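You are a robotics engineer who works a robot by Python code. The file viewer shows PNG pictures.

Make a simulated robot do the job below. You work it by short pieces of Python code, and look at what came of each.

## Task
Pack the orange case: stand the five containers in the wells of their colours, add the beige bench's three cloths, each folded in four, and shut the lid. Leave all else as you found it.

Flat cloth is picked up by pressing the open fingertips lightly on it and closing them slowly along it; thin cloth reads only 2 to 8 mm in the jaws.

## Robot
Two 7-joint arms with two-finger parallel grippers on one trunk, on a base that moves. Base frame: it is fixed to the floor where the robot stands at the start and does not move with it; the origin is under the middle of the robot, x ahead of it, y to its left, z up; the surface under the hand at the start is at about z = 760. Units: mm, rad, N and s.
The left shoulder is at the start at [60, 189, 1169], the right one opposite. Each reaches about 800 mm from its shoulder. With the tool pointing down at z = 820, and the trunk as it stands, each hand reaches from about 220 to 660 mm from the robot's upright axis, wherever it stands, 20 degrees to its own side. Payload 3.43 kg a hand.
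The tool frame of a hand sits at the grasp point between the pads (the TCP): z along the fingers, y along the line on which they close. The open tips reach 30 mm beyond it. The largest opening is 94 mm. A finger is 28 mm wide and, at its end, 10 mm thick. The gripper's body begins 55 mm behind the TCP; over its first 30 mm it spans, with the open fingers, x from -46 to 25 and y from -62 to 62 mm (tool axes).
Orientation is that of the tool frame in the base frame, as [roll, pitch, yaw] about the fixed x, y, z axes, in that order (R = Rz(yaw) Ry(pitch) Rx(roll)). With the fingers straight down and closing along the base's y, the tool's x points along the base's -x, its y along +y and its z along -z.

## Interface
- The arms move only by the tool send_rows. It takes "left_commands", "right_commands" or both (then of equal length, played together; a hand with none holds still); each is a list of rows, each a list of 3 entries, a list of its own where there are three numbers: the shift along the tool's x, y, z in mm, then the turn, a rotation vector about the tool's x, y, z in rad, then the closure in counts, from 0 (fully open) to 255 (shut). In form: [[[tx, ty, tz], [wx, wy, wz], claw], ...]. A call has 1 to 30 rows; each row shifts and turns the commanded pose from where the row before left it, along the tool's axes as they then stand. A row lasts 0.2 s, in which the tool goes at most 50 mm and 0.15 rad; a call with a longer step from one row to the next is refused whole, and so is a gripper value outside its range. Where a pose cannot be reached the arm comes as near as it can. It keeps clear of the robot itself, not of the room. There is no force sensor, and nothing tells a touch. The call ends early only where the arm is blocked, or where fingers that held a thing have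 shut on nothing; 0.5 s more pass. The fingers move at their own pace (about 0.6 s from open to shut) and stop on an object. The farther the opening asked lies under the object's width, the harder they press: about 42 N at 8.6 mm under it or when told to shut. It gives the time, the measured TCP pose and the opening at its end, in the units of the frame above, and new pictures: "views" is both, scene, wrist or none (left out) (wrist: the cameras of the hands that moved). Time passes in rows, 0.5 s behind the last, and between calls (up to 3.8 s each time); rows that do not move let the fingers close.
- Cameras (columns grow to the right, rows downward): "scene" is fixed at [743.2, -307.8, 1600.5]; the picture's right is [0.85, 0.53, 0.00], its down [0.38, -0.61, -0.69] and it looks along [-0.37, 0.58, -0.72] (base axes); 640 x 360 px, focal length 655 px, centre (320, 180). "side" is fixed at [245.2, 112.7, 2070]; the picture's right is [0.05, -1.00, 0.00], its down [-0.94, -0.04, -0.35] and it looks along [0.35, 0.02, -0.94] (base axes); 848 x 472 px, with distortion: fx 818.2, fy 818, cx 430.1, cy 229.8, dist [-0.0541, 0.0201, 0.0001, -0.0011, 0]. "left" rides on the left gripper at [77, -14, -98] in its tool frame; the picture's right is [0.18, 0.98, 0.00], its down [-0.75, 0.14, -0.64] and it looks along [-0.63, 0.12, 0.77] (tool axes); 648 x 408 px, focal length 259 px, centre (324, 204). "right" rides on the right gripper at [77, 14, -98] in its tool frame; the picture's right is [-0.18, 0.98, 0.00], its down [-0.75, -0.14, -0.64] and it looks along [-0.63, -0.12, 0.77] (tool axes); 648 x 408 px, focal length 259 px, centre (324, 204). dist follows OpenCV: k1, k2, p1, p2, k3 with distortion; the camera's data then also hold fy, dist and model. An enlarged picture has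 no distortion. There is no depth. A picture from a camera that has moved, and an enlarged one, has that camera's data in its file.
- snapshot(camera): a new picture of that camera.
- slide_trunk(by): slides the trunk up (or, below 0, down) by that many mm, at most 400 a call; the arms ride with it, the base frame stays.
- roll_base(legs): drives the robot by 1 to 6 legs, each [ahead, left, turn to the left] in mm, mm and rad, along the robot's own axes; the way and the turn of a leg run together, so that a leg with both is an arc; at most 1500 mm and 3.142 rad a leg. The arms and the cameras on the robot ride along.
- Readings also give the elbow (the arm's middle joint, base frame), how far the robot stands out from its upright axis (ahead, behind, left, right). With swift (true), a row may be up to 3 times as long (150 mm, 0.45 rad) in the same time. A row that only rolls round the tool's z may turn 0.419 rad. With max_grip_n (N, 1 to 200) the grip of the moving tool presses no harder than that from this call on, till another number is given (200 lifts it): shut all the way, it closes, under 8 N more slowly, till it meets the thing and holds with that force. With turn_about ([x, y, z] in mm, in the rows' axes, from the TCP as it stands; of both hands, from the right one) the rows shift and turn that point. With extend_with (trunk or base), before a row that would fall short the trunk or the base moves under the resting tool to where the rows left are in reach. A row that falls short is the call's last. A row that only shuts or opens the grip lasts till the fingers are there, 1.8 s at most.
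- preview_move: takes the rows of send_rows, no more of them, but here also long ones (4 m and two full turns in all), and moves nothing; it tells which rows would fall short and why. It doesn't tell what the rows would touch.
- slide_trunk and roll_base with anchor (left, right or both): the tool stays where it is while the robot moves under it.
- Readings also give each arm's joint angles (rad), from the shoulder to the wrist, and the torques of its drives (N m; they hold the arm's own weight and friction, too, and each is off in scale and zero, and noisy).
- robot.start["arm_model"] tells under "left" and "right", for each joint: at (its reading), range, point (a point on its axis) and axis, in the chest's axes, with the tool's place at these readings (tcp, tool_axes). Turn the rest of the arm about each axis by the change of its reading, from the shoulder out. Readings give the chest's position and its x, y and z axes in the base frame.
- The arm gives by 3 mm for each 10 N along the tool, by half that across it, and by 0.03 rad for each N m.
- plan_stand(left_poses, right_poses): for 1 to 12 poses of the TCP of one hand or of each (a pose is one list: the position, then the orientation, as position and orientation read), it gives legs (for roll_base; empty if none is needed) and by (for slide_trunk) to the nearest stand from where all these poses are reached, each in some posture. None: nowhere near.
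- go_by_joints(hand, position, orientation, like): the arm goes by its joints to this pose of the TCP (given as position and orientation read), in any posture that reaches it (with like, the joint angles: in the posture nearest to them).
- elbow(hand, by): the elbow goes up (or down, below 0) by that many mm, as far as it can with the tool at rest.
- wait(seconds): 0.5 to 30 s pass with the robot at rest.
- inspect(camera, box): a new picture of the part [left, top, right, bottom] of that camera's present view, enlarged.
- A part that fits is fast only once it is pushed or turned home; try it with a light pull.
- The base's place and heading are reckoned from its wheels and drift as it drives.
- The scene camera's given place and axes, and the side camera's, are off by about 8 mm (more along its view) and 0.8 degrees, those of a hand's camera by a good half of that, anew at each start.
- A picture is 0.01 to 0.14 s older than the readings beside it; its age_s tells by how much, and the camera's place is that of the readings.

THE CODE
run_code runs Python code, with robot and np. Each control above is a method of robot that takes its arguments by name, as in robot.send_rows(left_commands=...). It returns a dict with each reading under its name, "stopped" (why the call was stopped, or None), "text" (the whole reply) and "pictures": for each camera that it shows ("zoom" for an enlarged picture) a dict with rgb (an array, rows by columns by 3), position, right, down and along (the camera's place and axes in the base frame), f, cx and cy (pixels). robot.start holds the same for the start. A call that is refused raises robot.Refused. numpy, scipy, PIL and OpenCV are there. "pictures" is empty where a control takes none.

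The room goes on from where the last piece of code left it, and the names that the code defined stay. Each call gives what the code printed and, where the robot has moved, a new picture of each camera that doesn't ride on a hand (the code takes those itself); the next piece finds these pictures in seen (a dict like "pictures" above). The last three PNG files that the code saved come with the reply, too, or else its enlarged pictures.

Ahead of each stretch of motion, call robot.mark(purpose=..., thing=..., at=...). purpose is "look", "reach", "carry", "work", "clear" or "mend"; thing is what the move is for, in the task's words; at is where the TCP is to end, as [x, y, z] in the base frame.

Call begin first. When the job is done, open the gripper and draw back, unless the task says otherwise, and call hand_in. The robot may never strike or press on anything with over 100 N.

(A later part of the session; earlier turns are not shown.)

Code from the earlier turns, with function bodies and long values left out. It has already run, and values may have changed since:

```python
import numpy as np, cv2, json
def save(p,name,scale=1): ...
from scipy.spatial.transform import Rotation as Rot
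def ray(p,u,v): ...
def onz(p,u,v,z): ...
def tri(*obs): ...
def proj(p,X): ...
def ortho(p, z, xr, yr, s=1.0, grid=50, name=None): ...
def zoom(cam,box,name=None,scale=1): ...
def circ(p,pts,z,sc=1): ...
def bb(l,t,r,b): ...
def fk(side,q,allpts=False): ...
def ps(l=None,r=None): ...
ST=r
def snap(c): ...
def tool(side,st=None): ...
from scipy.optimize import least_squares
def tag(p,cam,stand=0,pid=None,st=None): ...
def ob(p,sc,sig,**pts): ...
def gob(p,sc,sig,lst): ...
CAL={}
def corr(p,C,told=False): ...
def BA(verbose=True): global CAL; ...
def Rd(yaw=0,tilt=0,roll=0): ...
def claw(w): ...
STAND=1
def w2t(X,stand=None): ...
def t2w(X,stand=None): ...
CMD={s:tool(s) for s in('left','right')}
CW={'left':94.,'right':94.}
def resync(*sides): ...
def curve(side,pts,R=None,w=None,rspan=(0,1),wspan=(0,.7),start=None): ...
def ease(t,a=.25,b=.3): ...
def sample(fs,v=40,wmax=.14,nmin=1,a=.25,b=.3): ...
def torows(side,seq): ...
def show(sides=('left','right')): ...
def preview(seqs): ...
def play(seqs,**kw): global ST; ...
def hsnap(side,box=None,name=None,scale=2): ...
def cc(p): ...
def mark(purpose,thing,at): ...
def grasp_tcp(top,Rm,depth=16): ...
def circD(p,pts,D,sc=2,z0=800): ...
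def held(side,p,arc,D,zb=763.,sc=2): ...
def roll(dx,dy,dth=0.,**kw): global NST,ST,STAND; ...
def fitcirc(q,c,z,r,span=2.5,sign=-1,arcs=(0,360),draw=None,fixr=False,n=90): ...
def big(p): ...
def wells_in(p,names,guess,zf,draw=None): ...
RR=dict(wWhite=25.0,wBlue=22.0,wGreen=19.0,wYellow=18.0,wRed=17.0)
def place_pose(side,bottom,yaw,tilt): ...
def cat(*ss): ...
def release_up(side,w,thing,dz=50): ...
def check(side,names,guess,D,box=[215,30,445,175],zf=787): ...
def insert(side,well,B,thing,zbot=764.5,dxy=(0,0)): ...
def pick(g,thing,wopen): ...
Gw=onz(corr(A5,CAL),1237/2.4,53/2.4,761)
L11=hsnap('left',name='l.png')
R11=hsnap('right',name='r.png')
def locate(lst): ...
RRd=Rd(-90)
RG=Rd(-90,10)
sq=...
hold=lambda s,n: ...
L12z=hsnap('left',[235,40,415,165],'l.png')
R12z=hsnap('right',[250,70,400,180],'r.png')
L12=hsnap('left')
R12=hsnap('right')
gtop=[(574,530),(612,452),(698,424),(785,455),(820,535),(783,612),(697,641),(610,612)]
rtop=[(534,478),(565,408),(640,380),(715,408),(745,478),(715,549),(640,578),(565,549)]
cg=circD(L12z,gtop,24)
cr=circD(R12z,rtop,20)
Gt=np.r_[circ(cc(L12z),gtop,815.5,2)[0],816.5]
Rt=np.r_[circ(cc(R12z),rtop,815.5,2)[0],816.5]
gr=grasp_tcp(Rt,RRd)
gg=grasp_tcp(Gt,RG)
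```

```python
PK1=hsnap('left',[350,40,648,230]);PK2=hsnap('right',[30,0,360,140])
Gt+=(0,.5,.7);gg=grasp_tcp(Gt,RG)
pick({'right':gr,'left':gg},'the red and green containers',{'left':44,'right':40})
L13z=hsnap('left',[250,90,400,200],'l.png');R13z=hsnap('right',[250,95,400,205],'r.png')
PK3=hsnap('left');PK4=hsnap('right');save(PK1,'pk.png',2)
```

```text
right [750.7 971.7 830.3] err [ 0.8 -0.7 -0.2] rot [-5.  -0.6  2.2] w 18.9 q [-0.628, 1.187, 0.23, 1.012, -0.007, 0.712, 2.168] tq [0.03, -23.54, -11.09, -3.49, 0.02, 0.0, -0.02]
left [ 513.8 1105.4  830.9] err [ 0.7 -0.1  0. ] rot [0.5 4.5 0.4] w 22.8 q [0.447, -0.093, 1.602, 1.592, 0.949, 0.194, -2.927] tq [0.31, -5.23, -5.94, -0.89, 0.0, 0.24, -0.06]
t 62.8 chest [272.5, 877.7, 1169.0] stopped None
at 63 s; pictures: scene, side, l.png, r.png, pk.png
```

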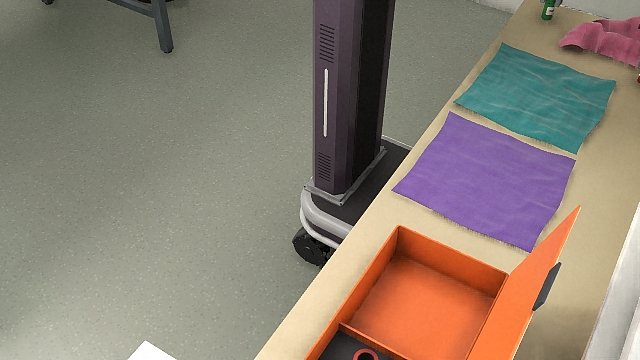

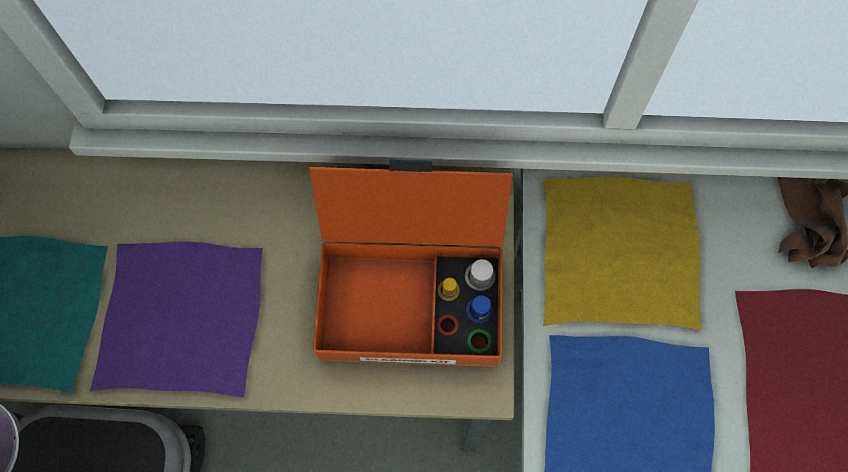

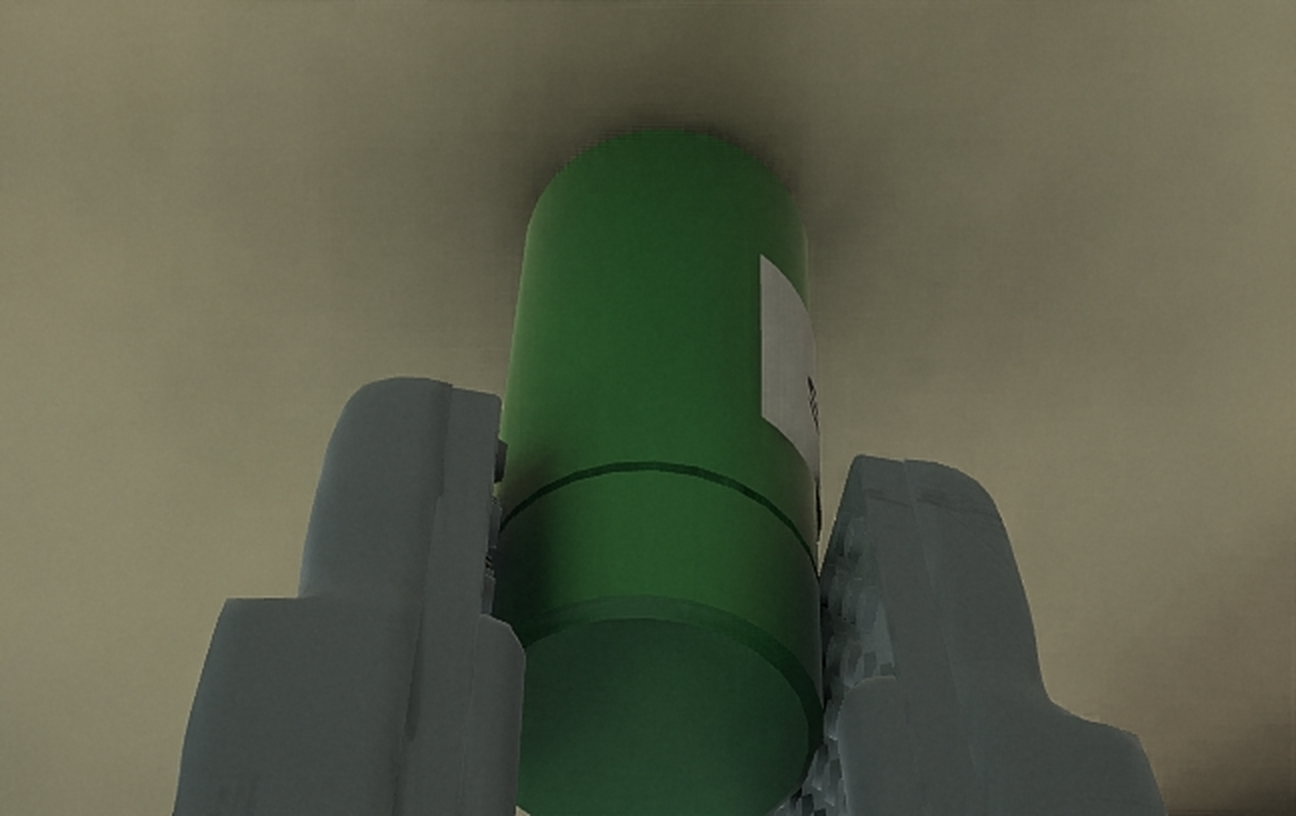

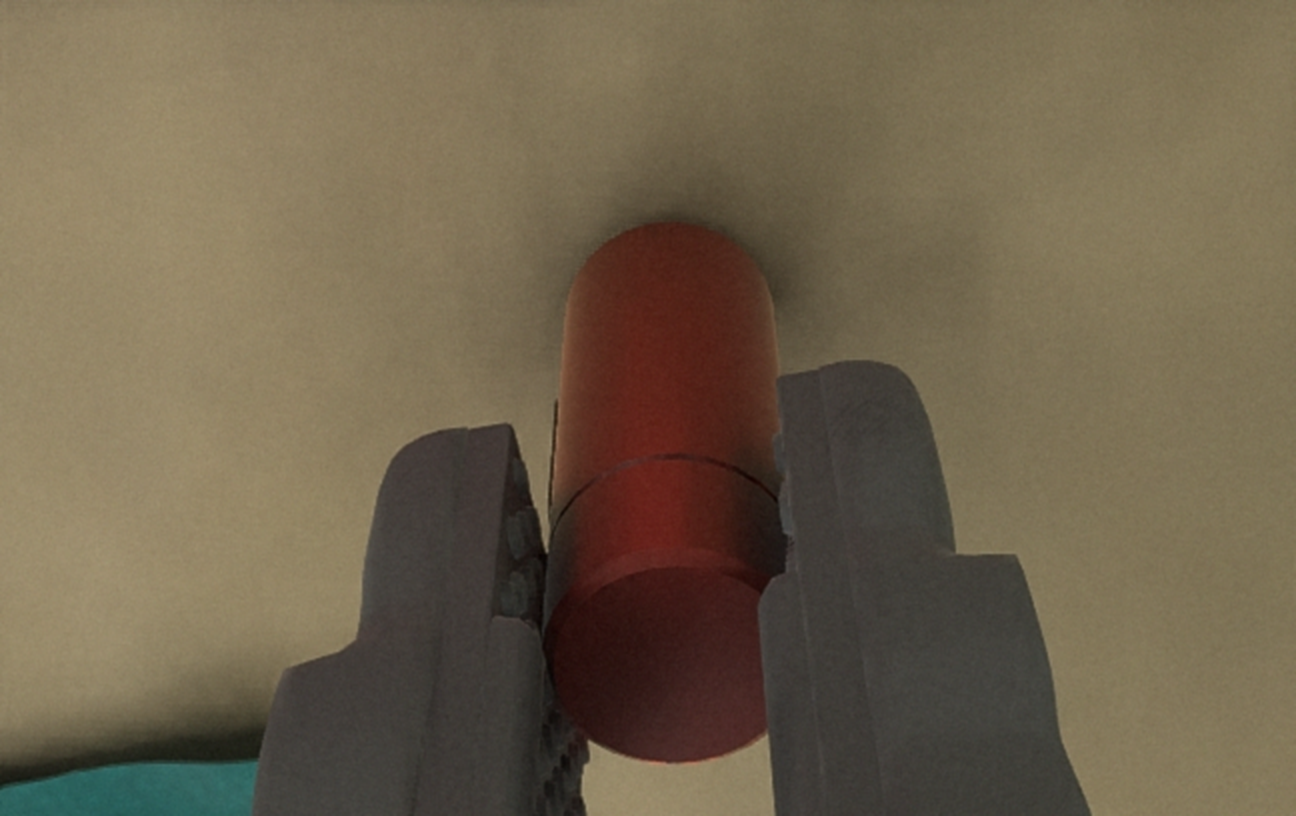

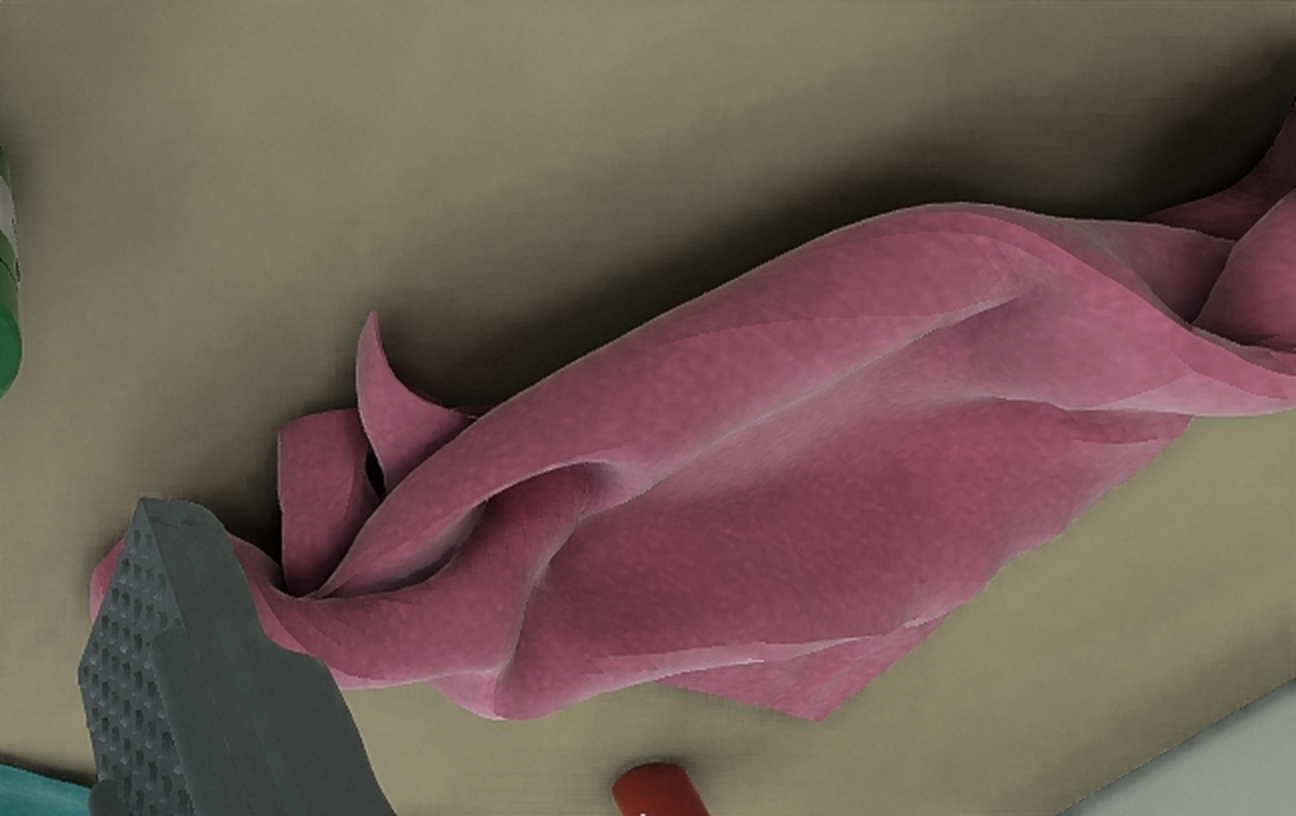

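```python
held('left',L13z,[(533,212),(580,155),(662,126),(740,146),(795,205)],24,zb=763)
held('right',R13z,[(570,292),(605,245),(668,222),(730,240),(768,286)],20,zb=762.5)
def rel2t(v):
    bx,by,h=ST['robot x, y, heading'];return np.array([bx,by,0])+Rot.from_rotvec([0,0,h]).as_matrix()@np.array(v,float)
tr=rel2t([322,-228,930]);tl=rel2t([335,10,930])
sq=sample({'right':curve('right',[gr+(0,0,70),gr+(-50,-70,100),tr]),'left':curve('left',[gg+(0,0,70),gg+(20,-50,100),tl])},v=42)
print([int(np.linalg.norm((a[0]-b[0])[:2])) for a,b in zip(sq['right'],sq['left'])])
preview(sq)
```

```text
left [ 512.9 1103.2] 23.197614019235875 [ 9.7 -0.6 68.2] [-17.3  -0.5 -98.5]
right [752.3 973. ] 19.757441687446246 [ 1.6  1.6 68.8] [  -0.5    0.1 -100. ]
[271, 271, 269, 258, 243, 231, 222, 217, 216, 218, 224, 230, 235, 238]
14 rows: every row is in reach
at 63 s; pictures: scene, side
```

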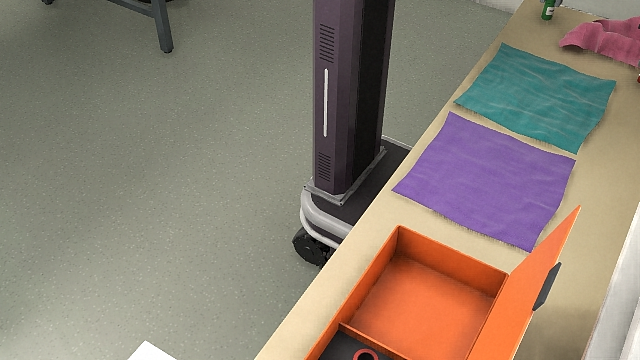

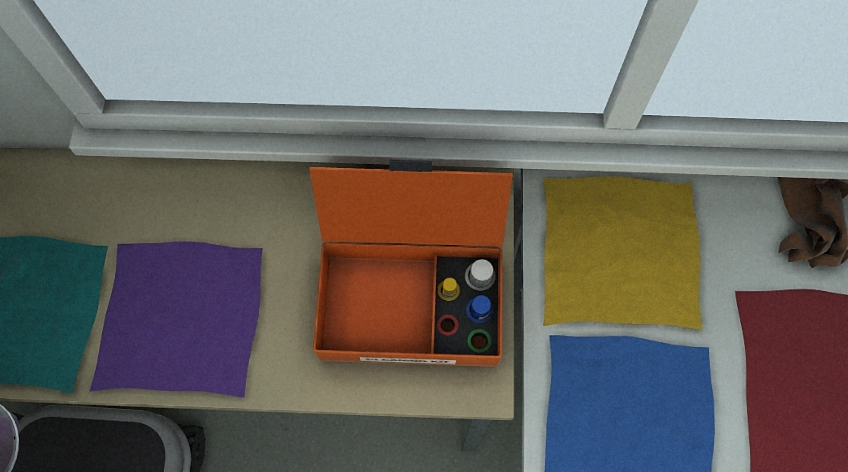

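```python
mark('carry','the red and green containers',tr);play(sq)
mark('carry','the red and green containers',[575,100,930]);roll(0,-540);show()
R14z=hsnap('right',[200,20,440,215],'r.png');R14=hsnap('right')
```

```text
right [584.4 638.9 929.2] err [-0.1 -0.7 -0.8] rot [-2.  -1.6  1.2] w 18.9 q [0.14, 0.215, 0.698, 2.051, -0.005, 0.173, 1.4] tq [0.12, -12.07, -7.92, -1.48, 0.05, 0.01, -0.04]
left [605.2 876.4 930.3] err [-0.1 -0.6  0.3] rot [-1.5 -3.5  0.8] w 22.8 q [-0.48, 0.424, 0.464, 2.026, 0.843, 0.202, -1.883] tq [0.73, -8.56, -6.99, -1.33, -0.04, 0.18, -0.02]
t 66.8 chest [272.1, 875.5, 1170.1] stopped None
base [246.3 324.6  -0. ] stopped None t 70.4
left [584.4 324.4 930.1] err [0. 0. 0.] rot [0. 0. 0.] w 22.8 q [-0.478, 0.426, 0.459, 2.028, 0.84, 0.202, -1.88] tq [0.5, -9.0, -6.72, -1.54, -0.03, 0.11, -0.04]
right [563.   87.  929.3] err [0. 0. 0.] rot [0. 0. 0.] w 18.9 q [0.14, 0.213, 0.698, 2.053, -0.003, 0.175, 1.398] tq [-0.14, -12.17, -7.83, -1.47, 0.04, -0.01, -0.03]
t 70.4 chest [251.3, 324.4, 1170.2] stopped None
at 70 s; pictures: scene, side, r.png
```

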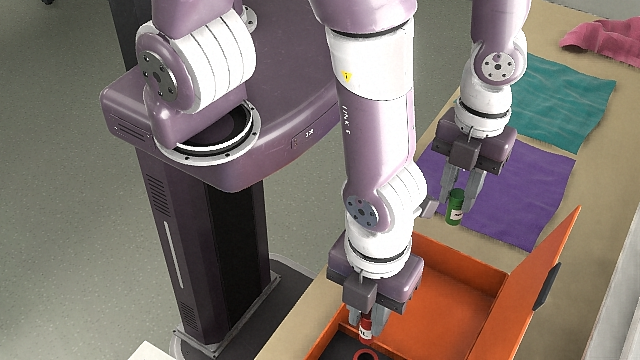

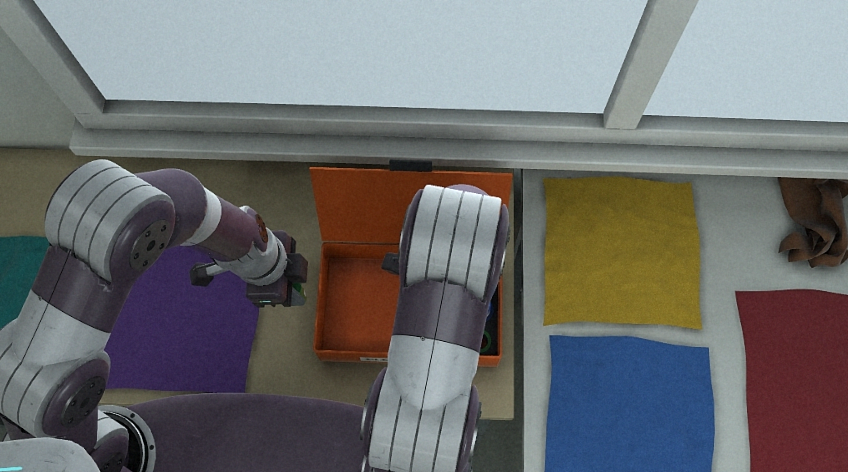

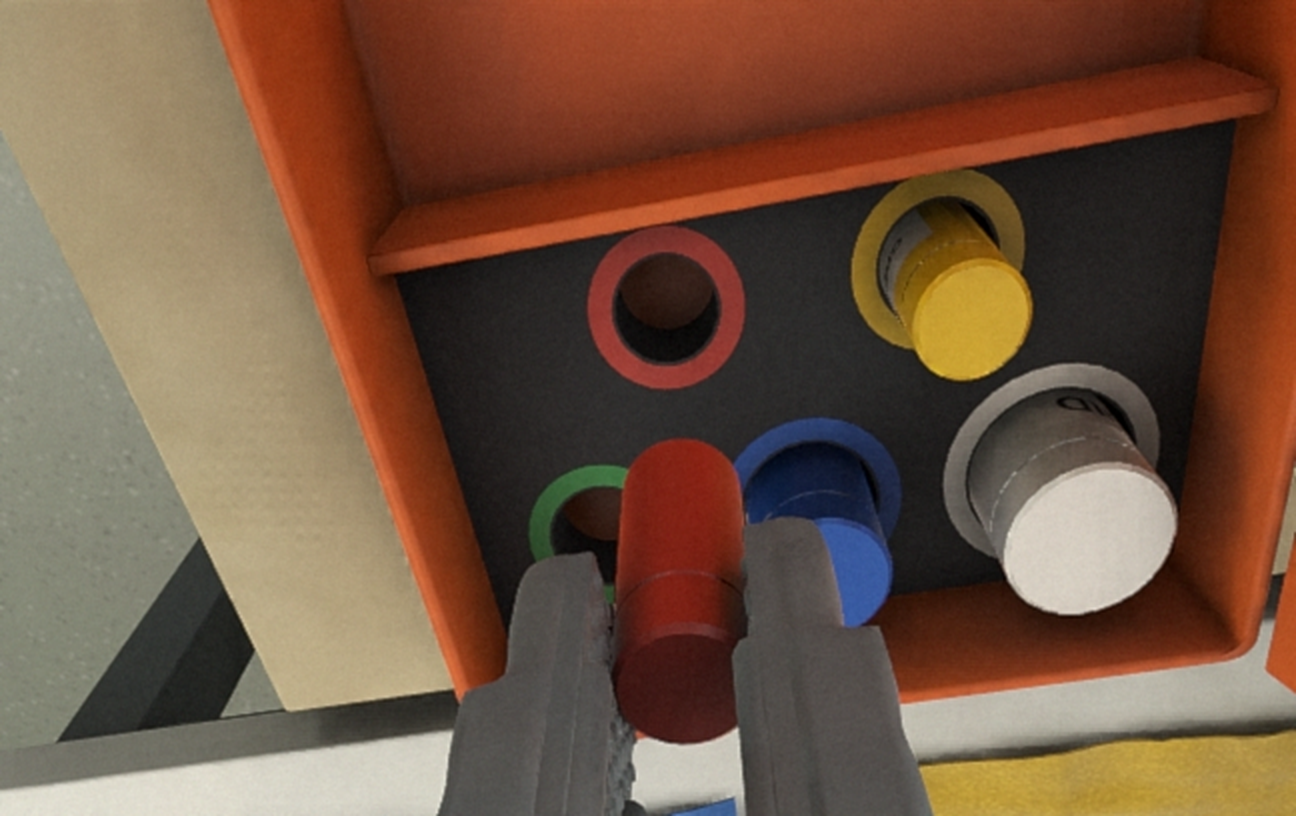

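```python
q=cc(R14z);g={n:onz(q,u/2,v/2,787) for n,(u,v) in dict(wRed=(666,307),wYellow=(938,259),wWhite=(1052,465),wBlue=(815,497),wGreen=(603,532)).items()}
im=big(R14z);WT,o=wells_in(R14z,['wRed','wYellow','wWhite'],g,787,im);print(WT,o)
locate([(R14z,1,n,*proj(q,WT[n])[0]) for n in WT])
d=WT['wYellow']-WT['wRed'];cyaw=np.degrees(np.arctan2(d[1],d[0]));print(cyaw)
hp,RRp=place_pose('right',WT['wRed']+(0,0,8),-90+cyaw,0)
mark('carry','the red container',hp)
play(sample({'right':curve('right',[hp+(0,0,35),hp],RRp)},v=20))
G2={n:w2t(CAL['X_'+n]) for n in RR}
R15z,WR,B=check('right',['wRed','wYellow'],G2,20,[235,70,465,215])
```

```text
{'wRed': array([563.4,  96.2, 787.9]), 'wYellow': array([621.3,  95.1, 787.9]), 'wWhite': array([646.4,  43.7, 787.9])} {'wRed': (array([563.4,  95.9]), np.float64(17.052704224561783), 0.07985945355758872, 84), 'wYellow': (array([621.4,  94.8]), np.float64(18.07113367084525), 0.04630135056938833, 59), 'wWhite': (array([646.6,  43.3]), np.float64(25.094629542928008), 0.08562327908541256, 65)}
stand 4 [ 1.2 -8.2] 0.0299 res [-0.5  0.1  0.4 -0.1  0.1  0.1] true base [247.5 316.4   0. ] -0.0050914278580254935
-1.047349329009596
right [561.4  95.2 864.6] err [-0.4  0.3 -0.1] rot [-2.   0.2 -0.5] w 18.9 q [0.106, 0.332, 0.909, 1.855, -0.155, 0.044, 1.602] tq [-0.41, -13.41, -7.64, -1.14, -0.04, 0.06, 0.0]
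t 71.7 chest [251.2, 325.0, 1170.1] stopped None
{'wRed': array([563.3,  96.4, 787.2]), 'wYellow': array([621.3,  95.3, 787.2])} {'wRed': (np.float64(17.0), 0.03, 53), 'wYellow': (np.float64(18.04), 0.04, 51)}
bottom [563.   96.3 795.8] tilt [  0.    0.2 100. ]
at 72 s; pictures: scene, side, r.png
```

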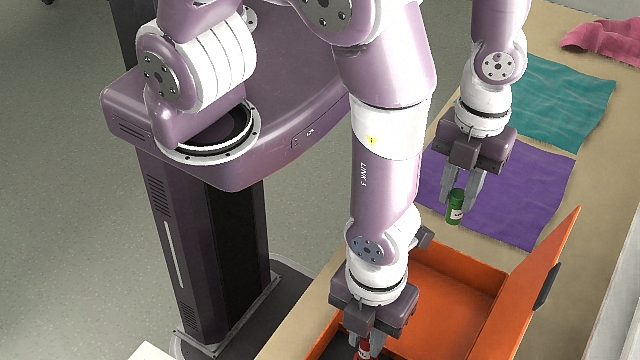

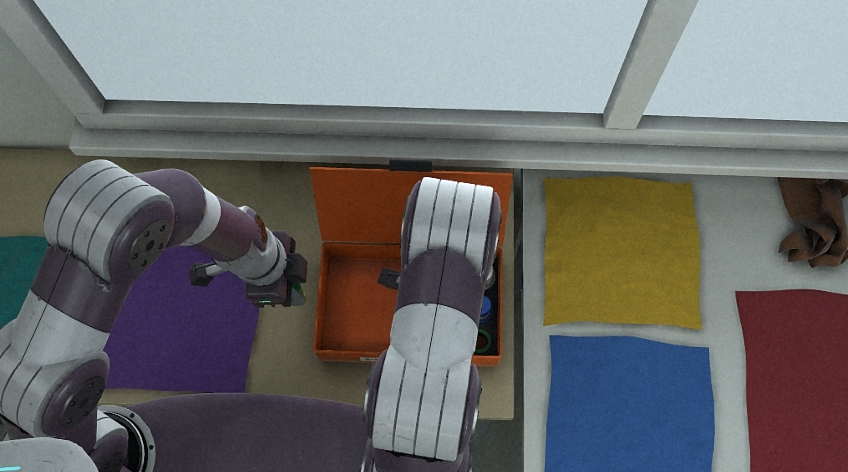

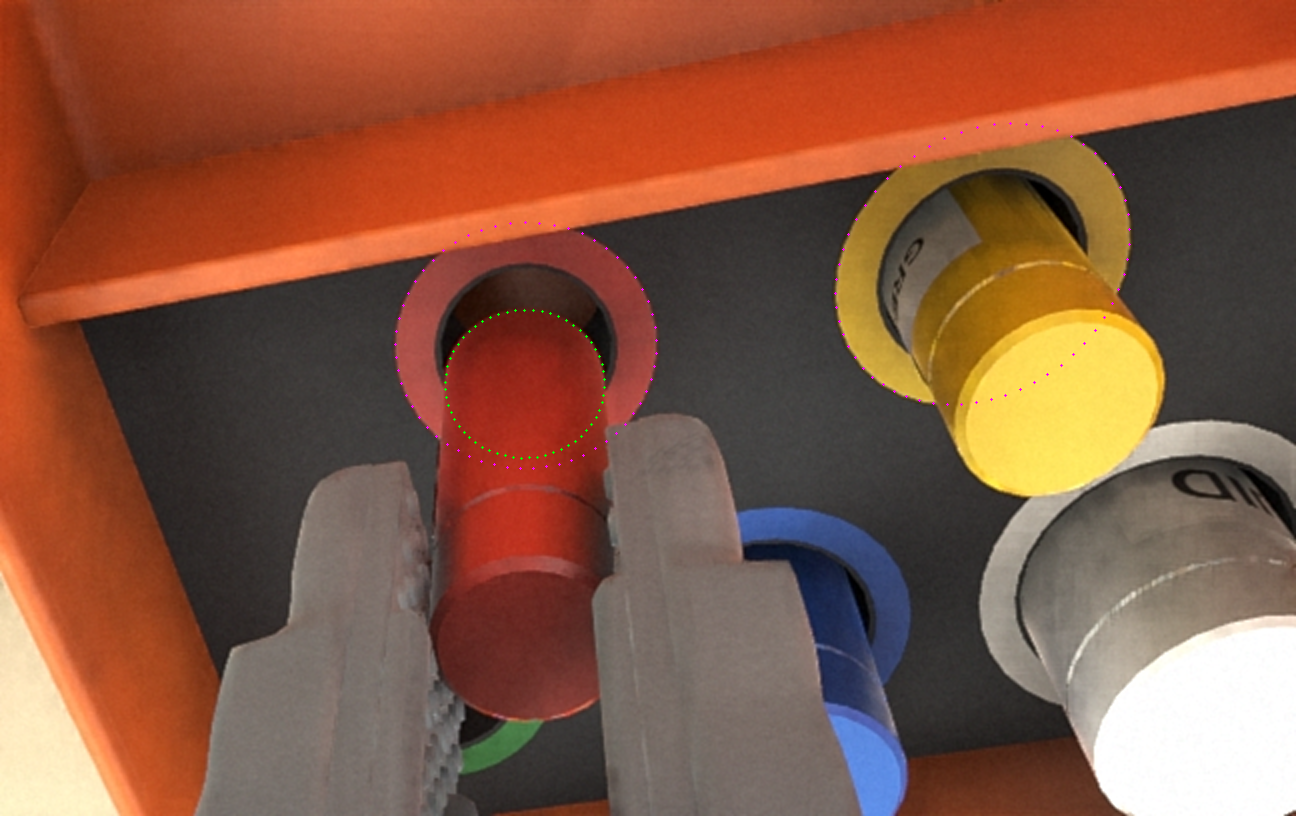

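```python
R16z=insert('right',WR['wRed'],B,'the red container',zbot=766)
```

```text
right [562.2  95.3 835.8] err [0.2 0.3 0.9] rot [-0.  -0.  -0.5] w 18.9 q [0.106, 0.354, 1.054, 1.702, -0.215, 0.03, 1.662] tq [-0.34, -13.82, -7.5, -1.06, -0.06, 0.0, 0.04]
t 73.5 chest [251.3, 324.8, 1170.1] stopped None
at 74 s; pictures: scene, side, r.png
```

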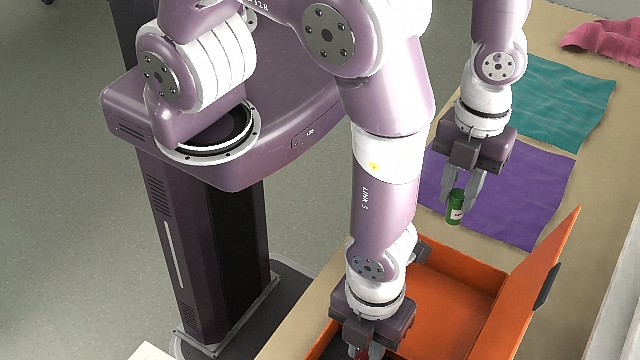

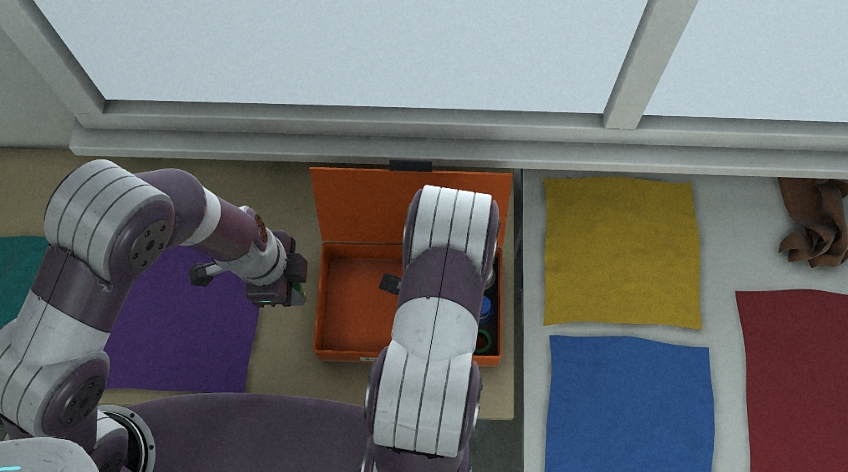

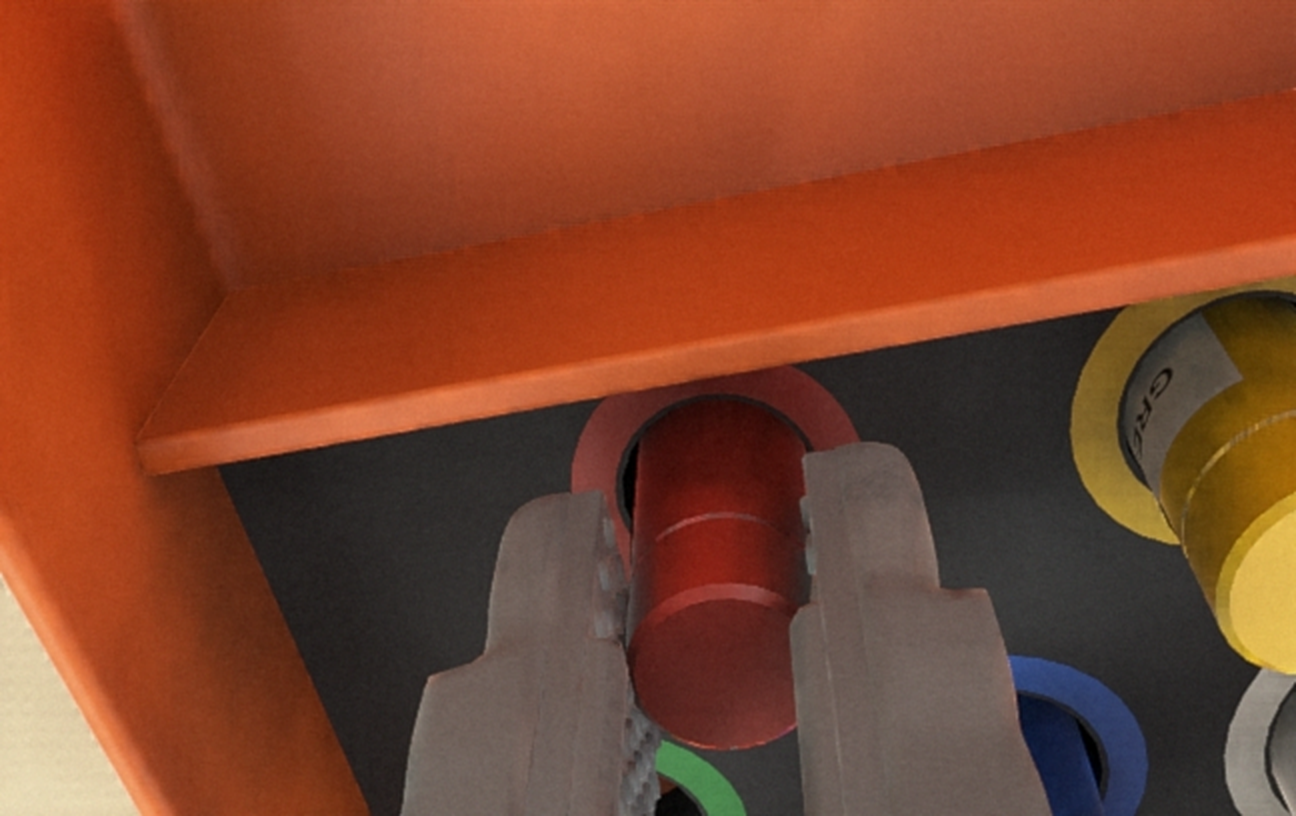

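```python
release_up('right',29,'the red container')
p0=CMD['right'][0];G2={n:w2t(CAL['X_'+n]) for n in RR}
for n in G2:G2[n][2]=787
hp,RGp=place_pose('left',G2['wGreen']+(0,-2,9),-91,10)
park=np.array([535,-105,925.])
s1=sample({'right':curve('right',[p0+(-5,-20,40),park],Rd(-2),40,rspan=(.05,1))},v=35)
s2=sample({'left':curve('left',[hp+(10,120,65),hp+(0,0,65),hp+(0,0,40),hp],RGp)},v=35)
sq={'right':s1['right'],'left':hold('left',4)+s2['left']}
print([int(np.linalg.norm((sq['right'][min(i,len(sq['right'])-1)][0]-sq['left'][i][0])[:2])) for i in range(len(sq['left']))])
preview(sq)
```

```text
right [562.1  95.2 885.4] err [0.1 0.2 0.5] rot [-2.  -1.  -0.5] w 28.8 q [0.106, 0.33, 0.805, 1.95, -0.113, 0.056, 1.559] tq [-0.31, -12.5, -7.65, -0.71, 0.04, 0.04, -0.05]
t 75.4 chest [251.5, 324.7, 1172.7] stopped None
[232, 237, 246, 263, 271, 269, 258, 244, 229, 215, 200, 183, 163, 147, 151, 151, 151]
17 rows: every row is in reach
at 75 s; pictures: scene, side
```

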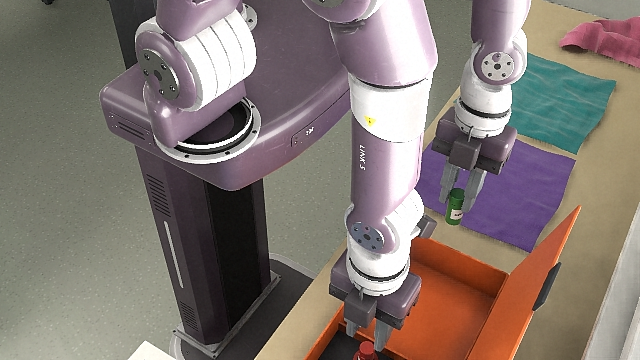

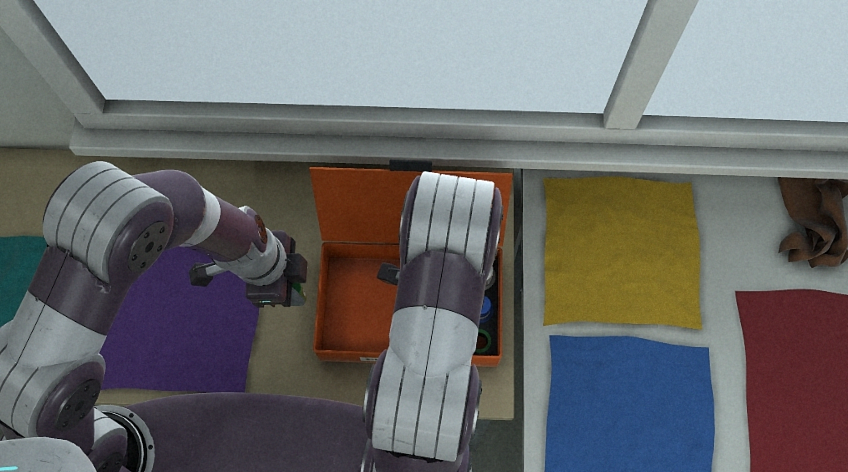

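```python
park=np.array([530,-120,925.])
sq['right']=sample({'right':curve('right',[p0+(-5,-20,40),park],Rd(-2),40,rspan=(.05,1))},v=35)['right']
mark('carry','the green container',hp);play(sq)
L17z,WL,B=check('left',['wGreen'],G2,24,[215,35,445,180])
```

```text
right [ 529.7 -119.8  925.2] err [-0.3  0.2  0.2] rot [ 3.6 -0.1 -3.7] w 40.8 q [0.803, 0.443, 0.534, 1.836, 0.005, 0.328, -0.806] tq [0.05, -15.17, -8.71, -2.22, 0.01, 0.03, 0.02]
left [539.5  46.8 865.3] err [0.2 0.4 0.4] rot [-1.  -2.9  6.4] w 22.8 q [-1.052, 1.134, 0.014, 1.405, 0.197, 0.442, -0.665] tq [0.43, -14.33, -8.97, -2.8, 0.0, -0.1, -0.04]
t 79.4 chest [250.9, 323.1, 1172.8] stopped None
{'wGreen': array([538.5,  43.1, 785.9])} {'wGreen': (np.float64(18.86), 0.03, 68)}
bottom [538.8  44.5 796.4] tilt [ -0.3   0.1 100. ]
at 79 s; pictures: scene, side, l.png
```

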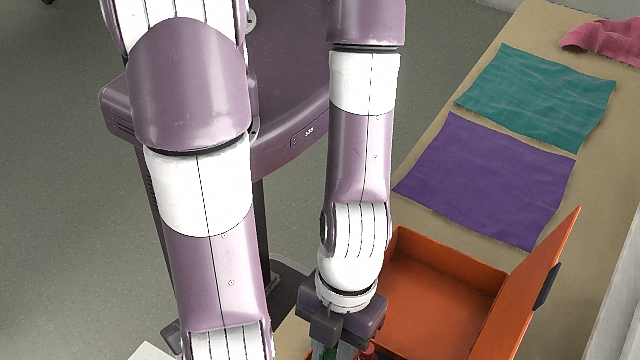

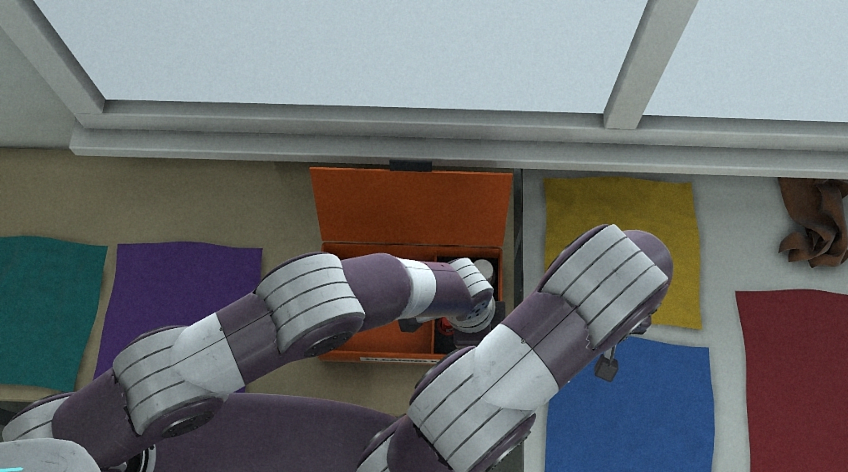

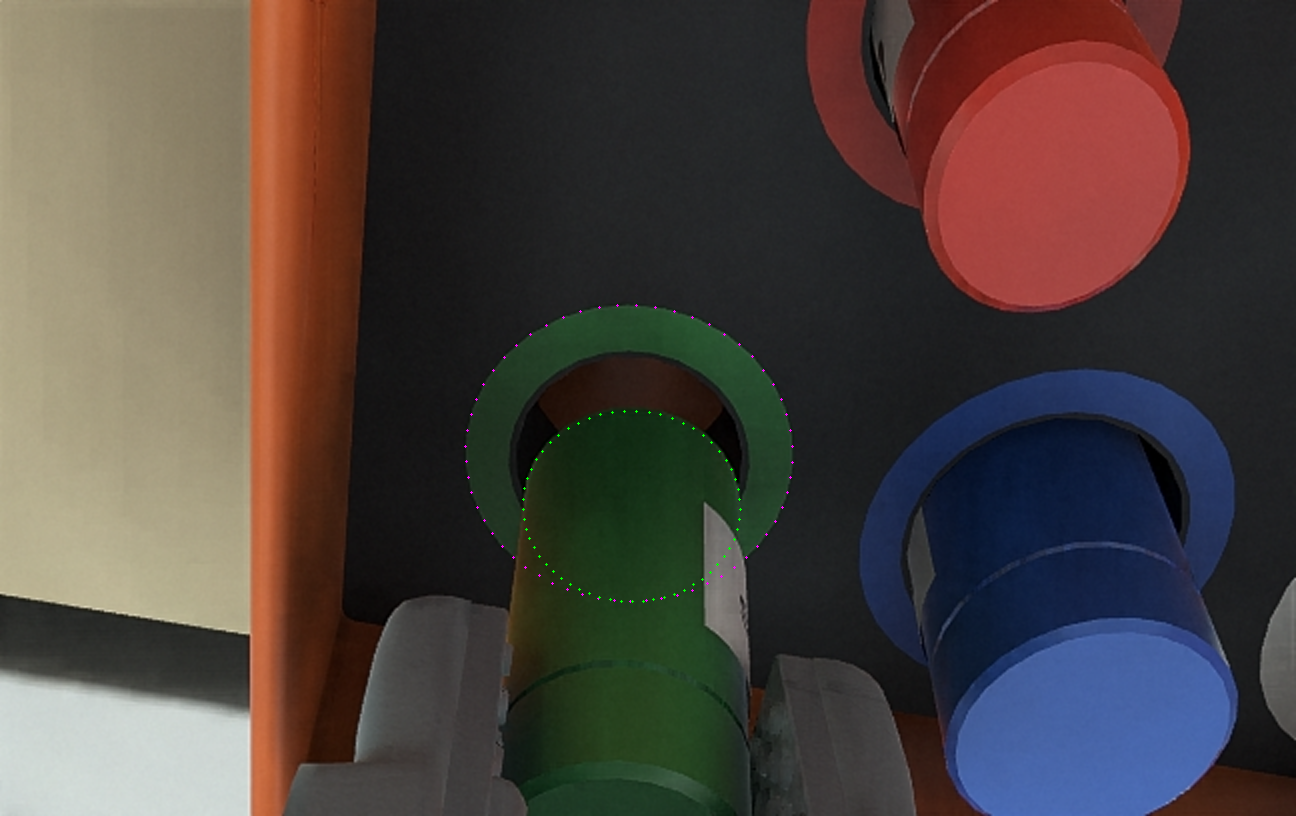

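```python
L18z=insert('left',WL['wGreen']+(0,.3,0),B,'the green container',zbot=766)
```

```text
left [539.6  44.9 834.5] err [ 0.6 -0.4 -0. ] rot [ 1. -1.  6.] w 22.8 q [-1.054, 1.213, 0.024, 1.342, 0.209, 0.415, -0.675] tq [0.59, -14.91, -8.97, -2.67, -0.03, -0.15, -0.04]
t 81.5 chest [251.0, 323.0, 1172.8] stopped None
at 81 s; pictures: scene, side, l.png
```

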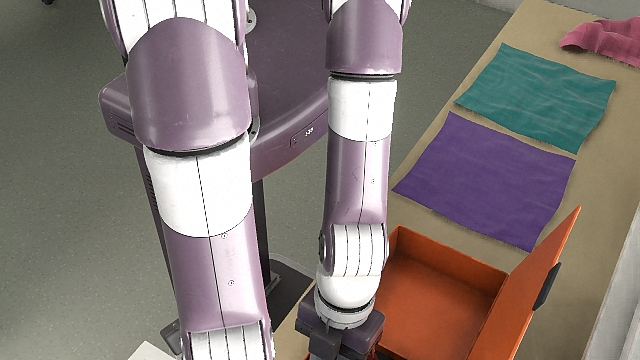

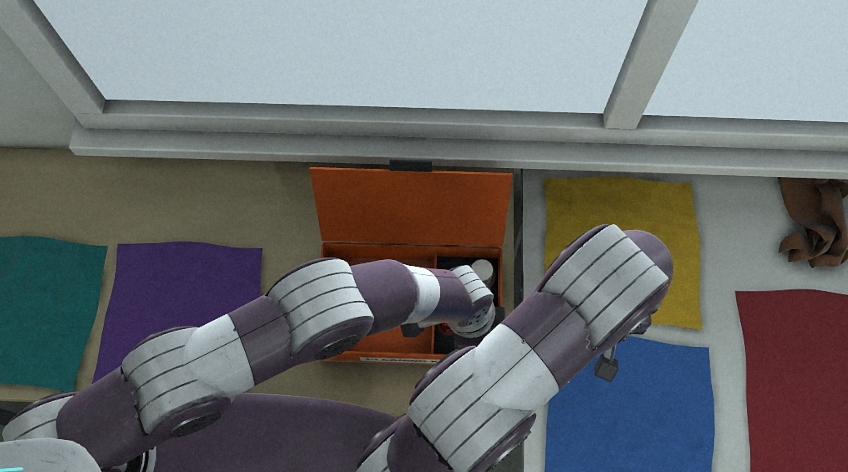

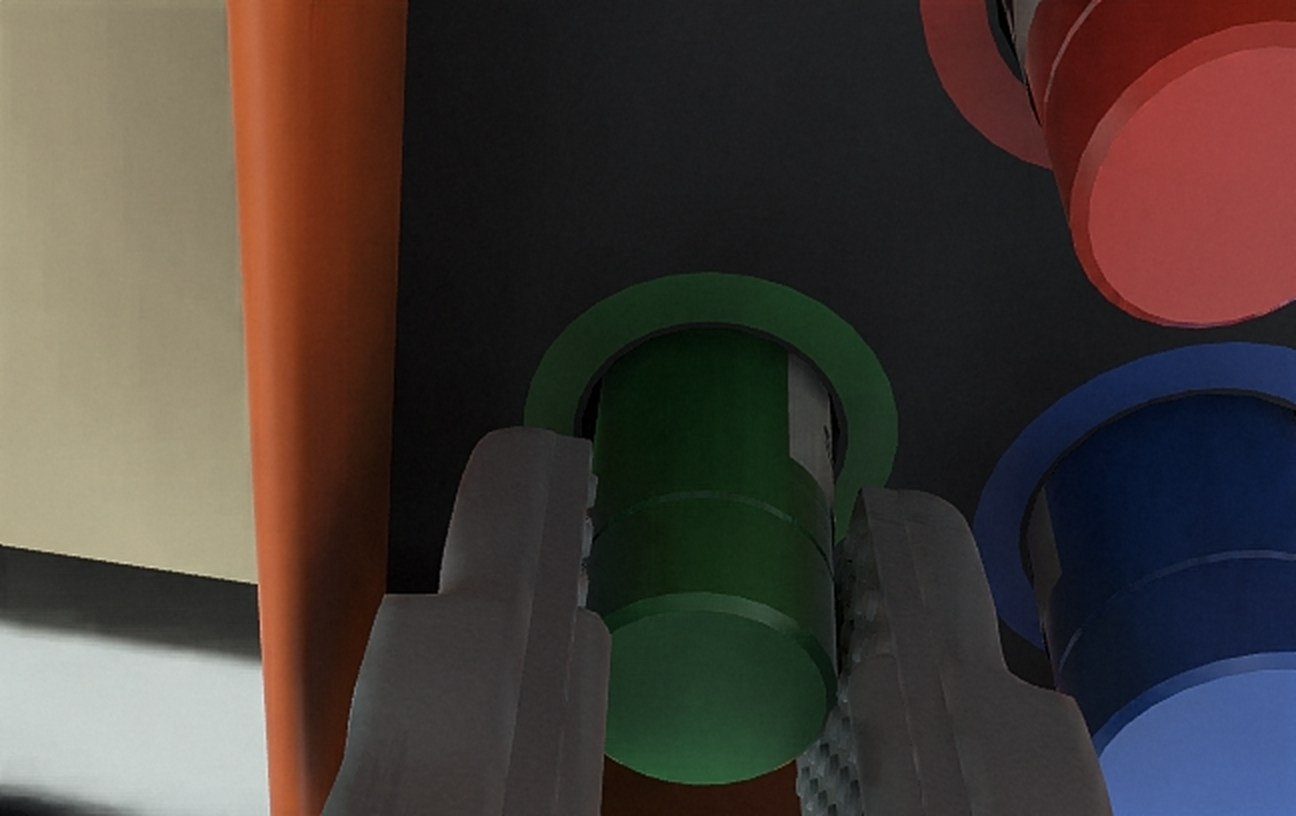

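```python
release_up('left',29.5,'the green container',75)
mark('reach','the purple cloth',[683,539,792])
roll(-88,75);show()
L19=hsnap('left',name='l.png');R19=hsnap('right',name='r.png')
Zc=zoom('side',[420,240,520,370],'z1.png',1.3)
```

```text
left [538.4  45.8 909.9] err [-0.6  0.5  0.4] rot [ 1. -1.  1.] w 30.0 q [-1.056, 1.028, 0.009, 1.449, 0.175, 0.51, -0.639] tq [0.81, -13.53, -9.01, -3.1, -0.01, -0.01, -0.08]
t 84.1 chest [250.8, 323.0, 1172.8] stopped None
base [165.8 403.   -0. ] stopped None t 85.9
left [453.3 124.  909.8] err [0. 0. 0.] rot [0. 0. 0.] w 30.0 q [-1.054, 1.03, 0.009, 1.447, 0.175, 0.511, -0.641] tq [0.62, -13.97, -8.96, -3.0, 0.02, -0.11, -0.08]
right [443.6 -41.8 924.8] err [0. 0. 0.] rot [0. 0. 0.] w 40.8 q [0.805, 0.443, 0.534, 1.834, 0.005, 0.33, -0.808] tq [0.06, -15.45, -8.79, -2.05, 0.0, 0.03, 0.03]
t 85.9 chest [165.6, 401.9, 1172.7] stopped None
at 86 s; pictures: scene, side, l.png, r.png, z1.png
```

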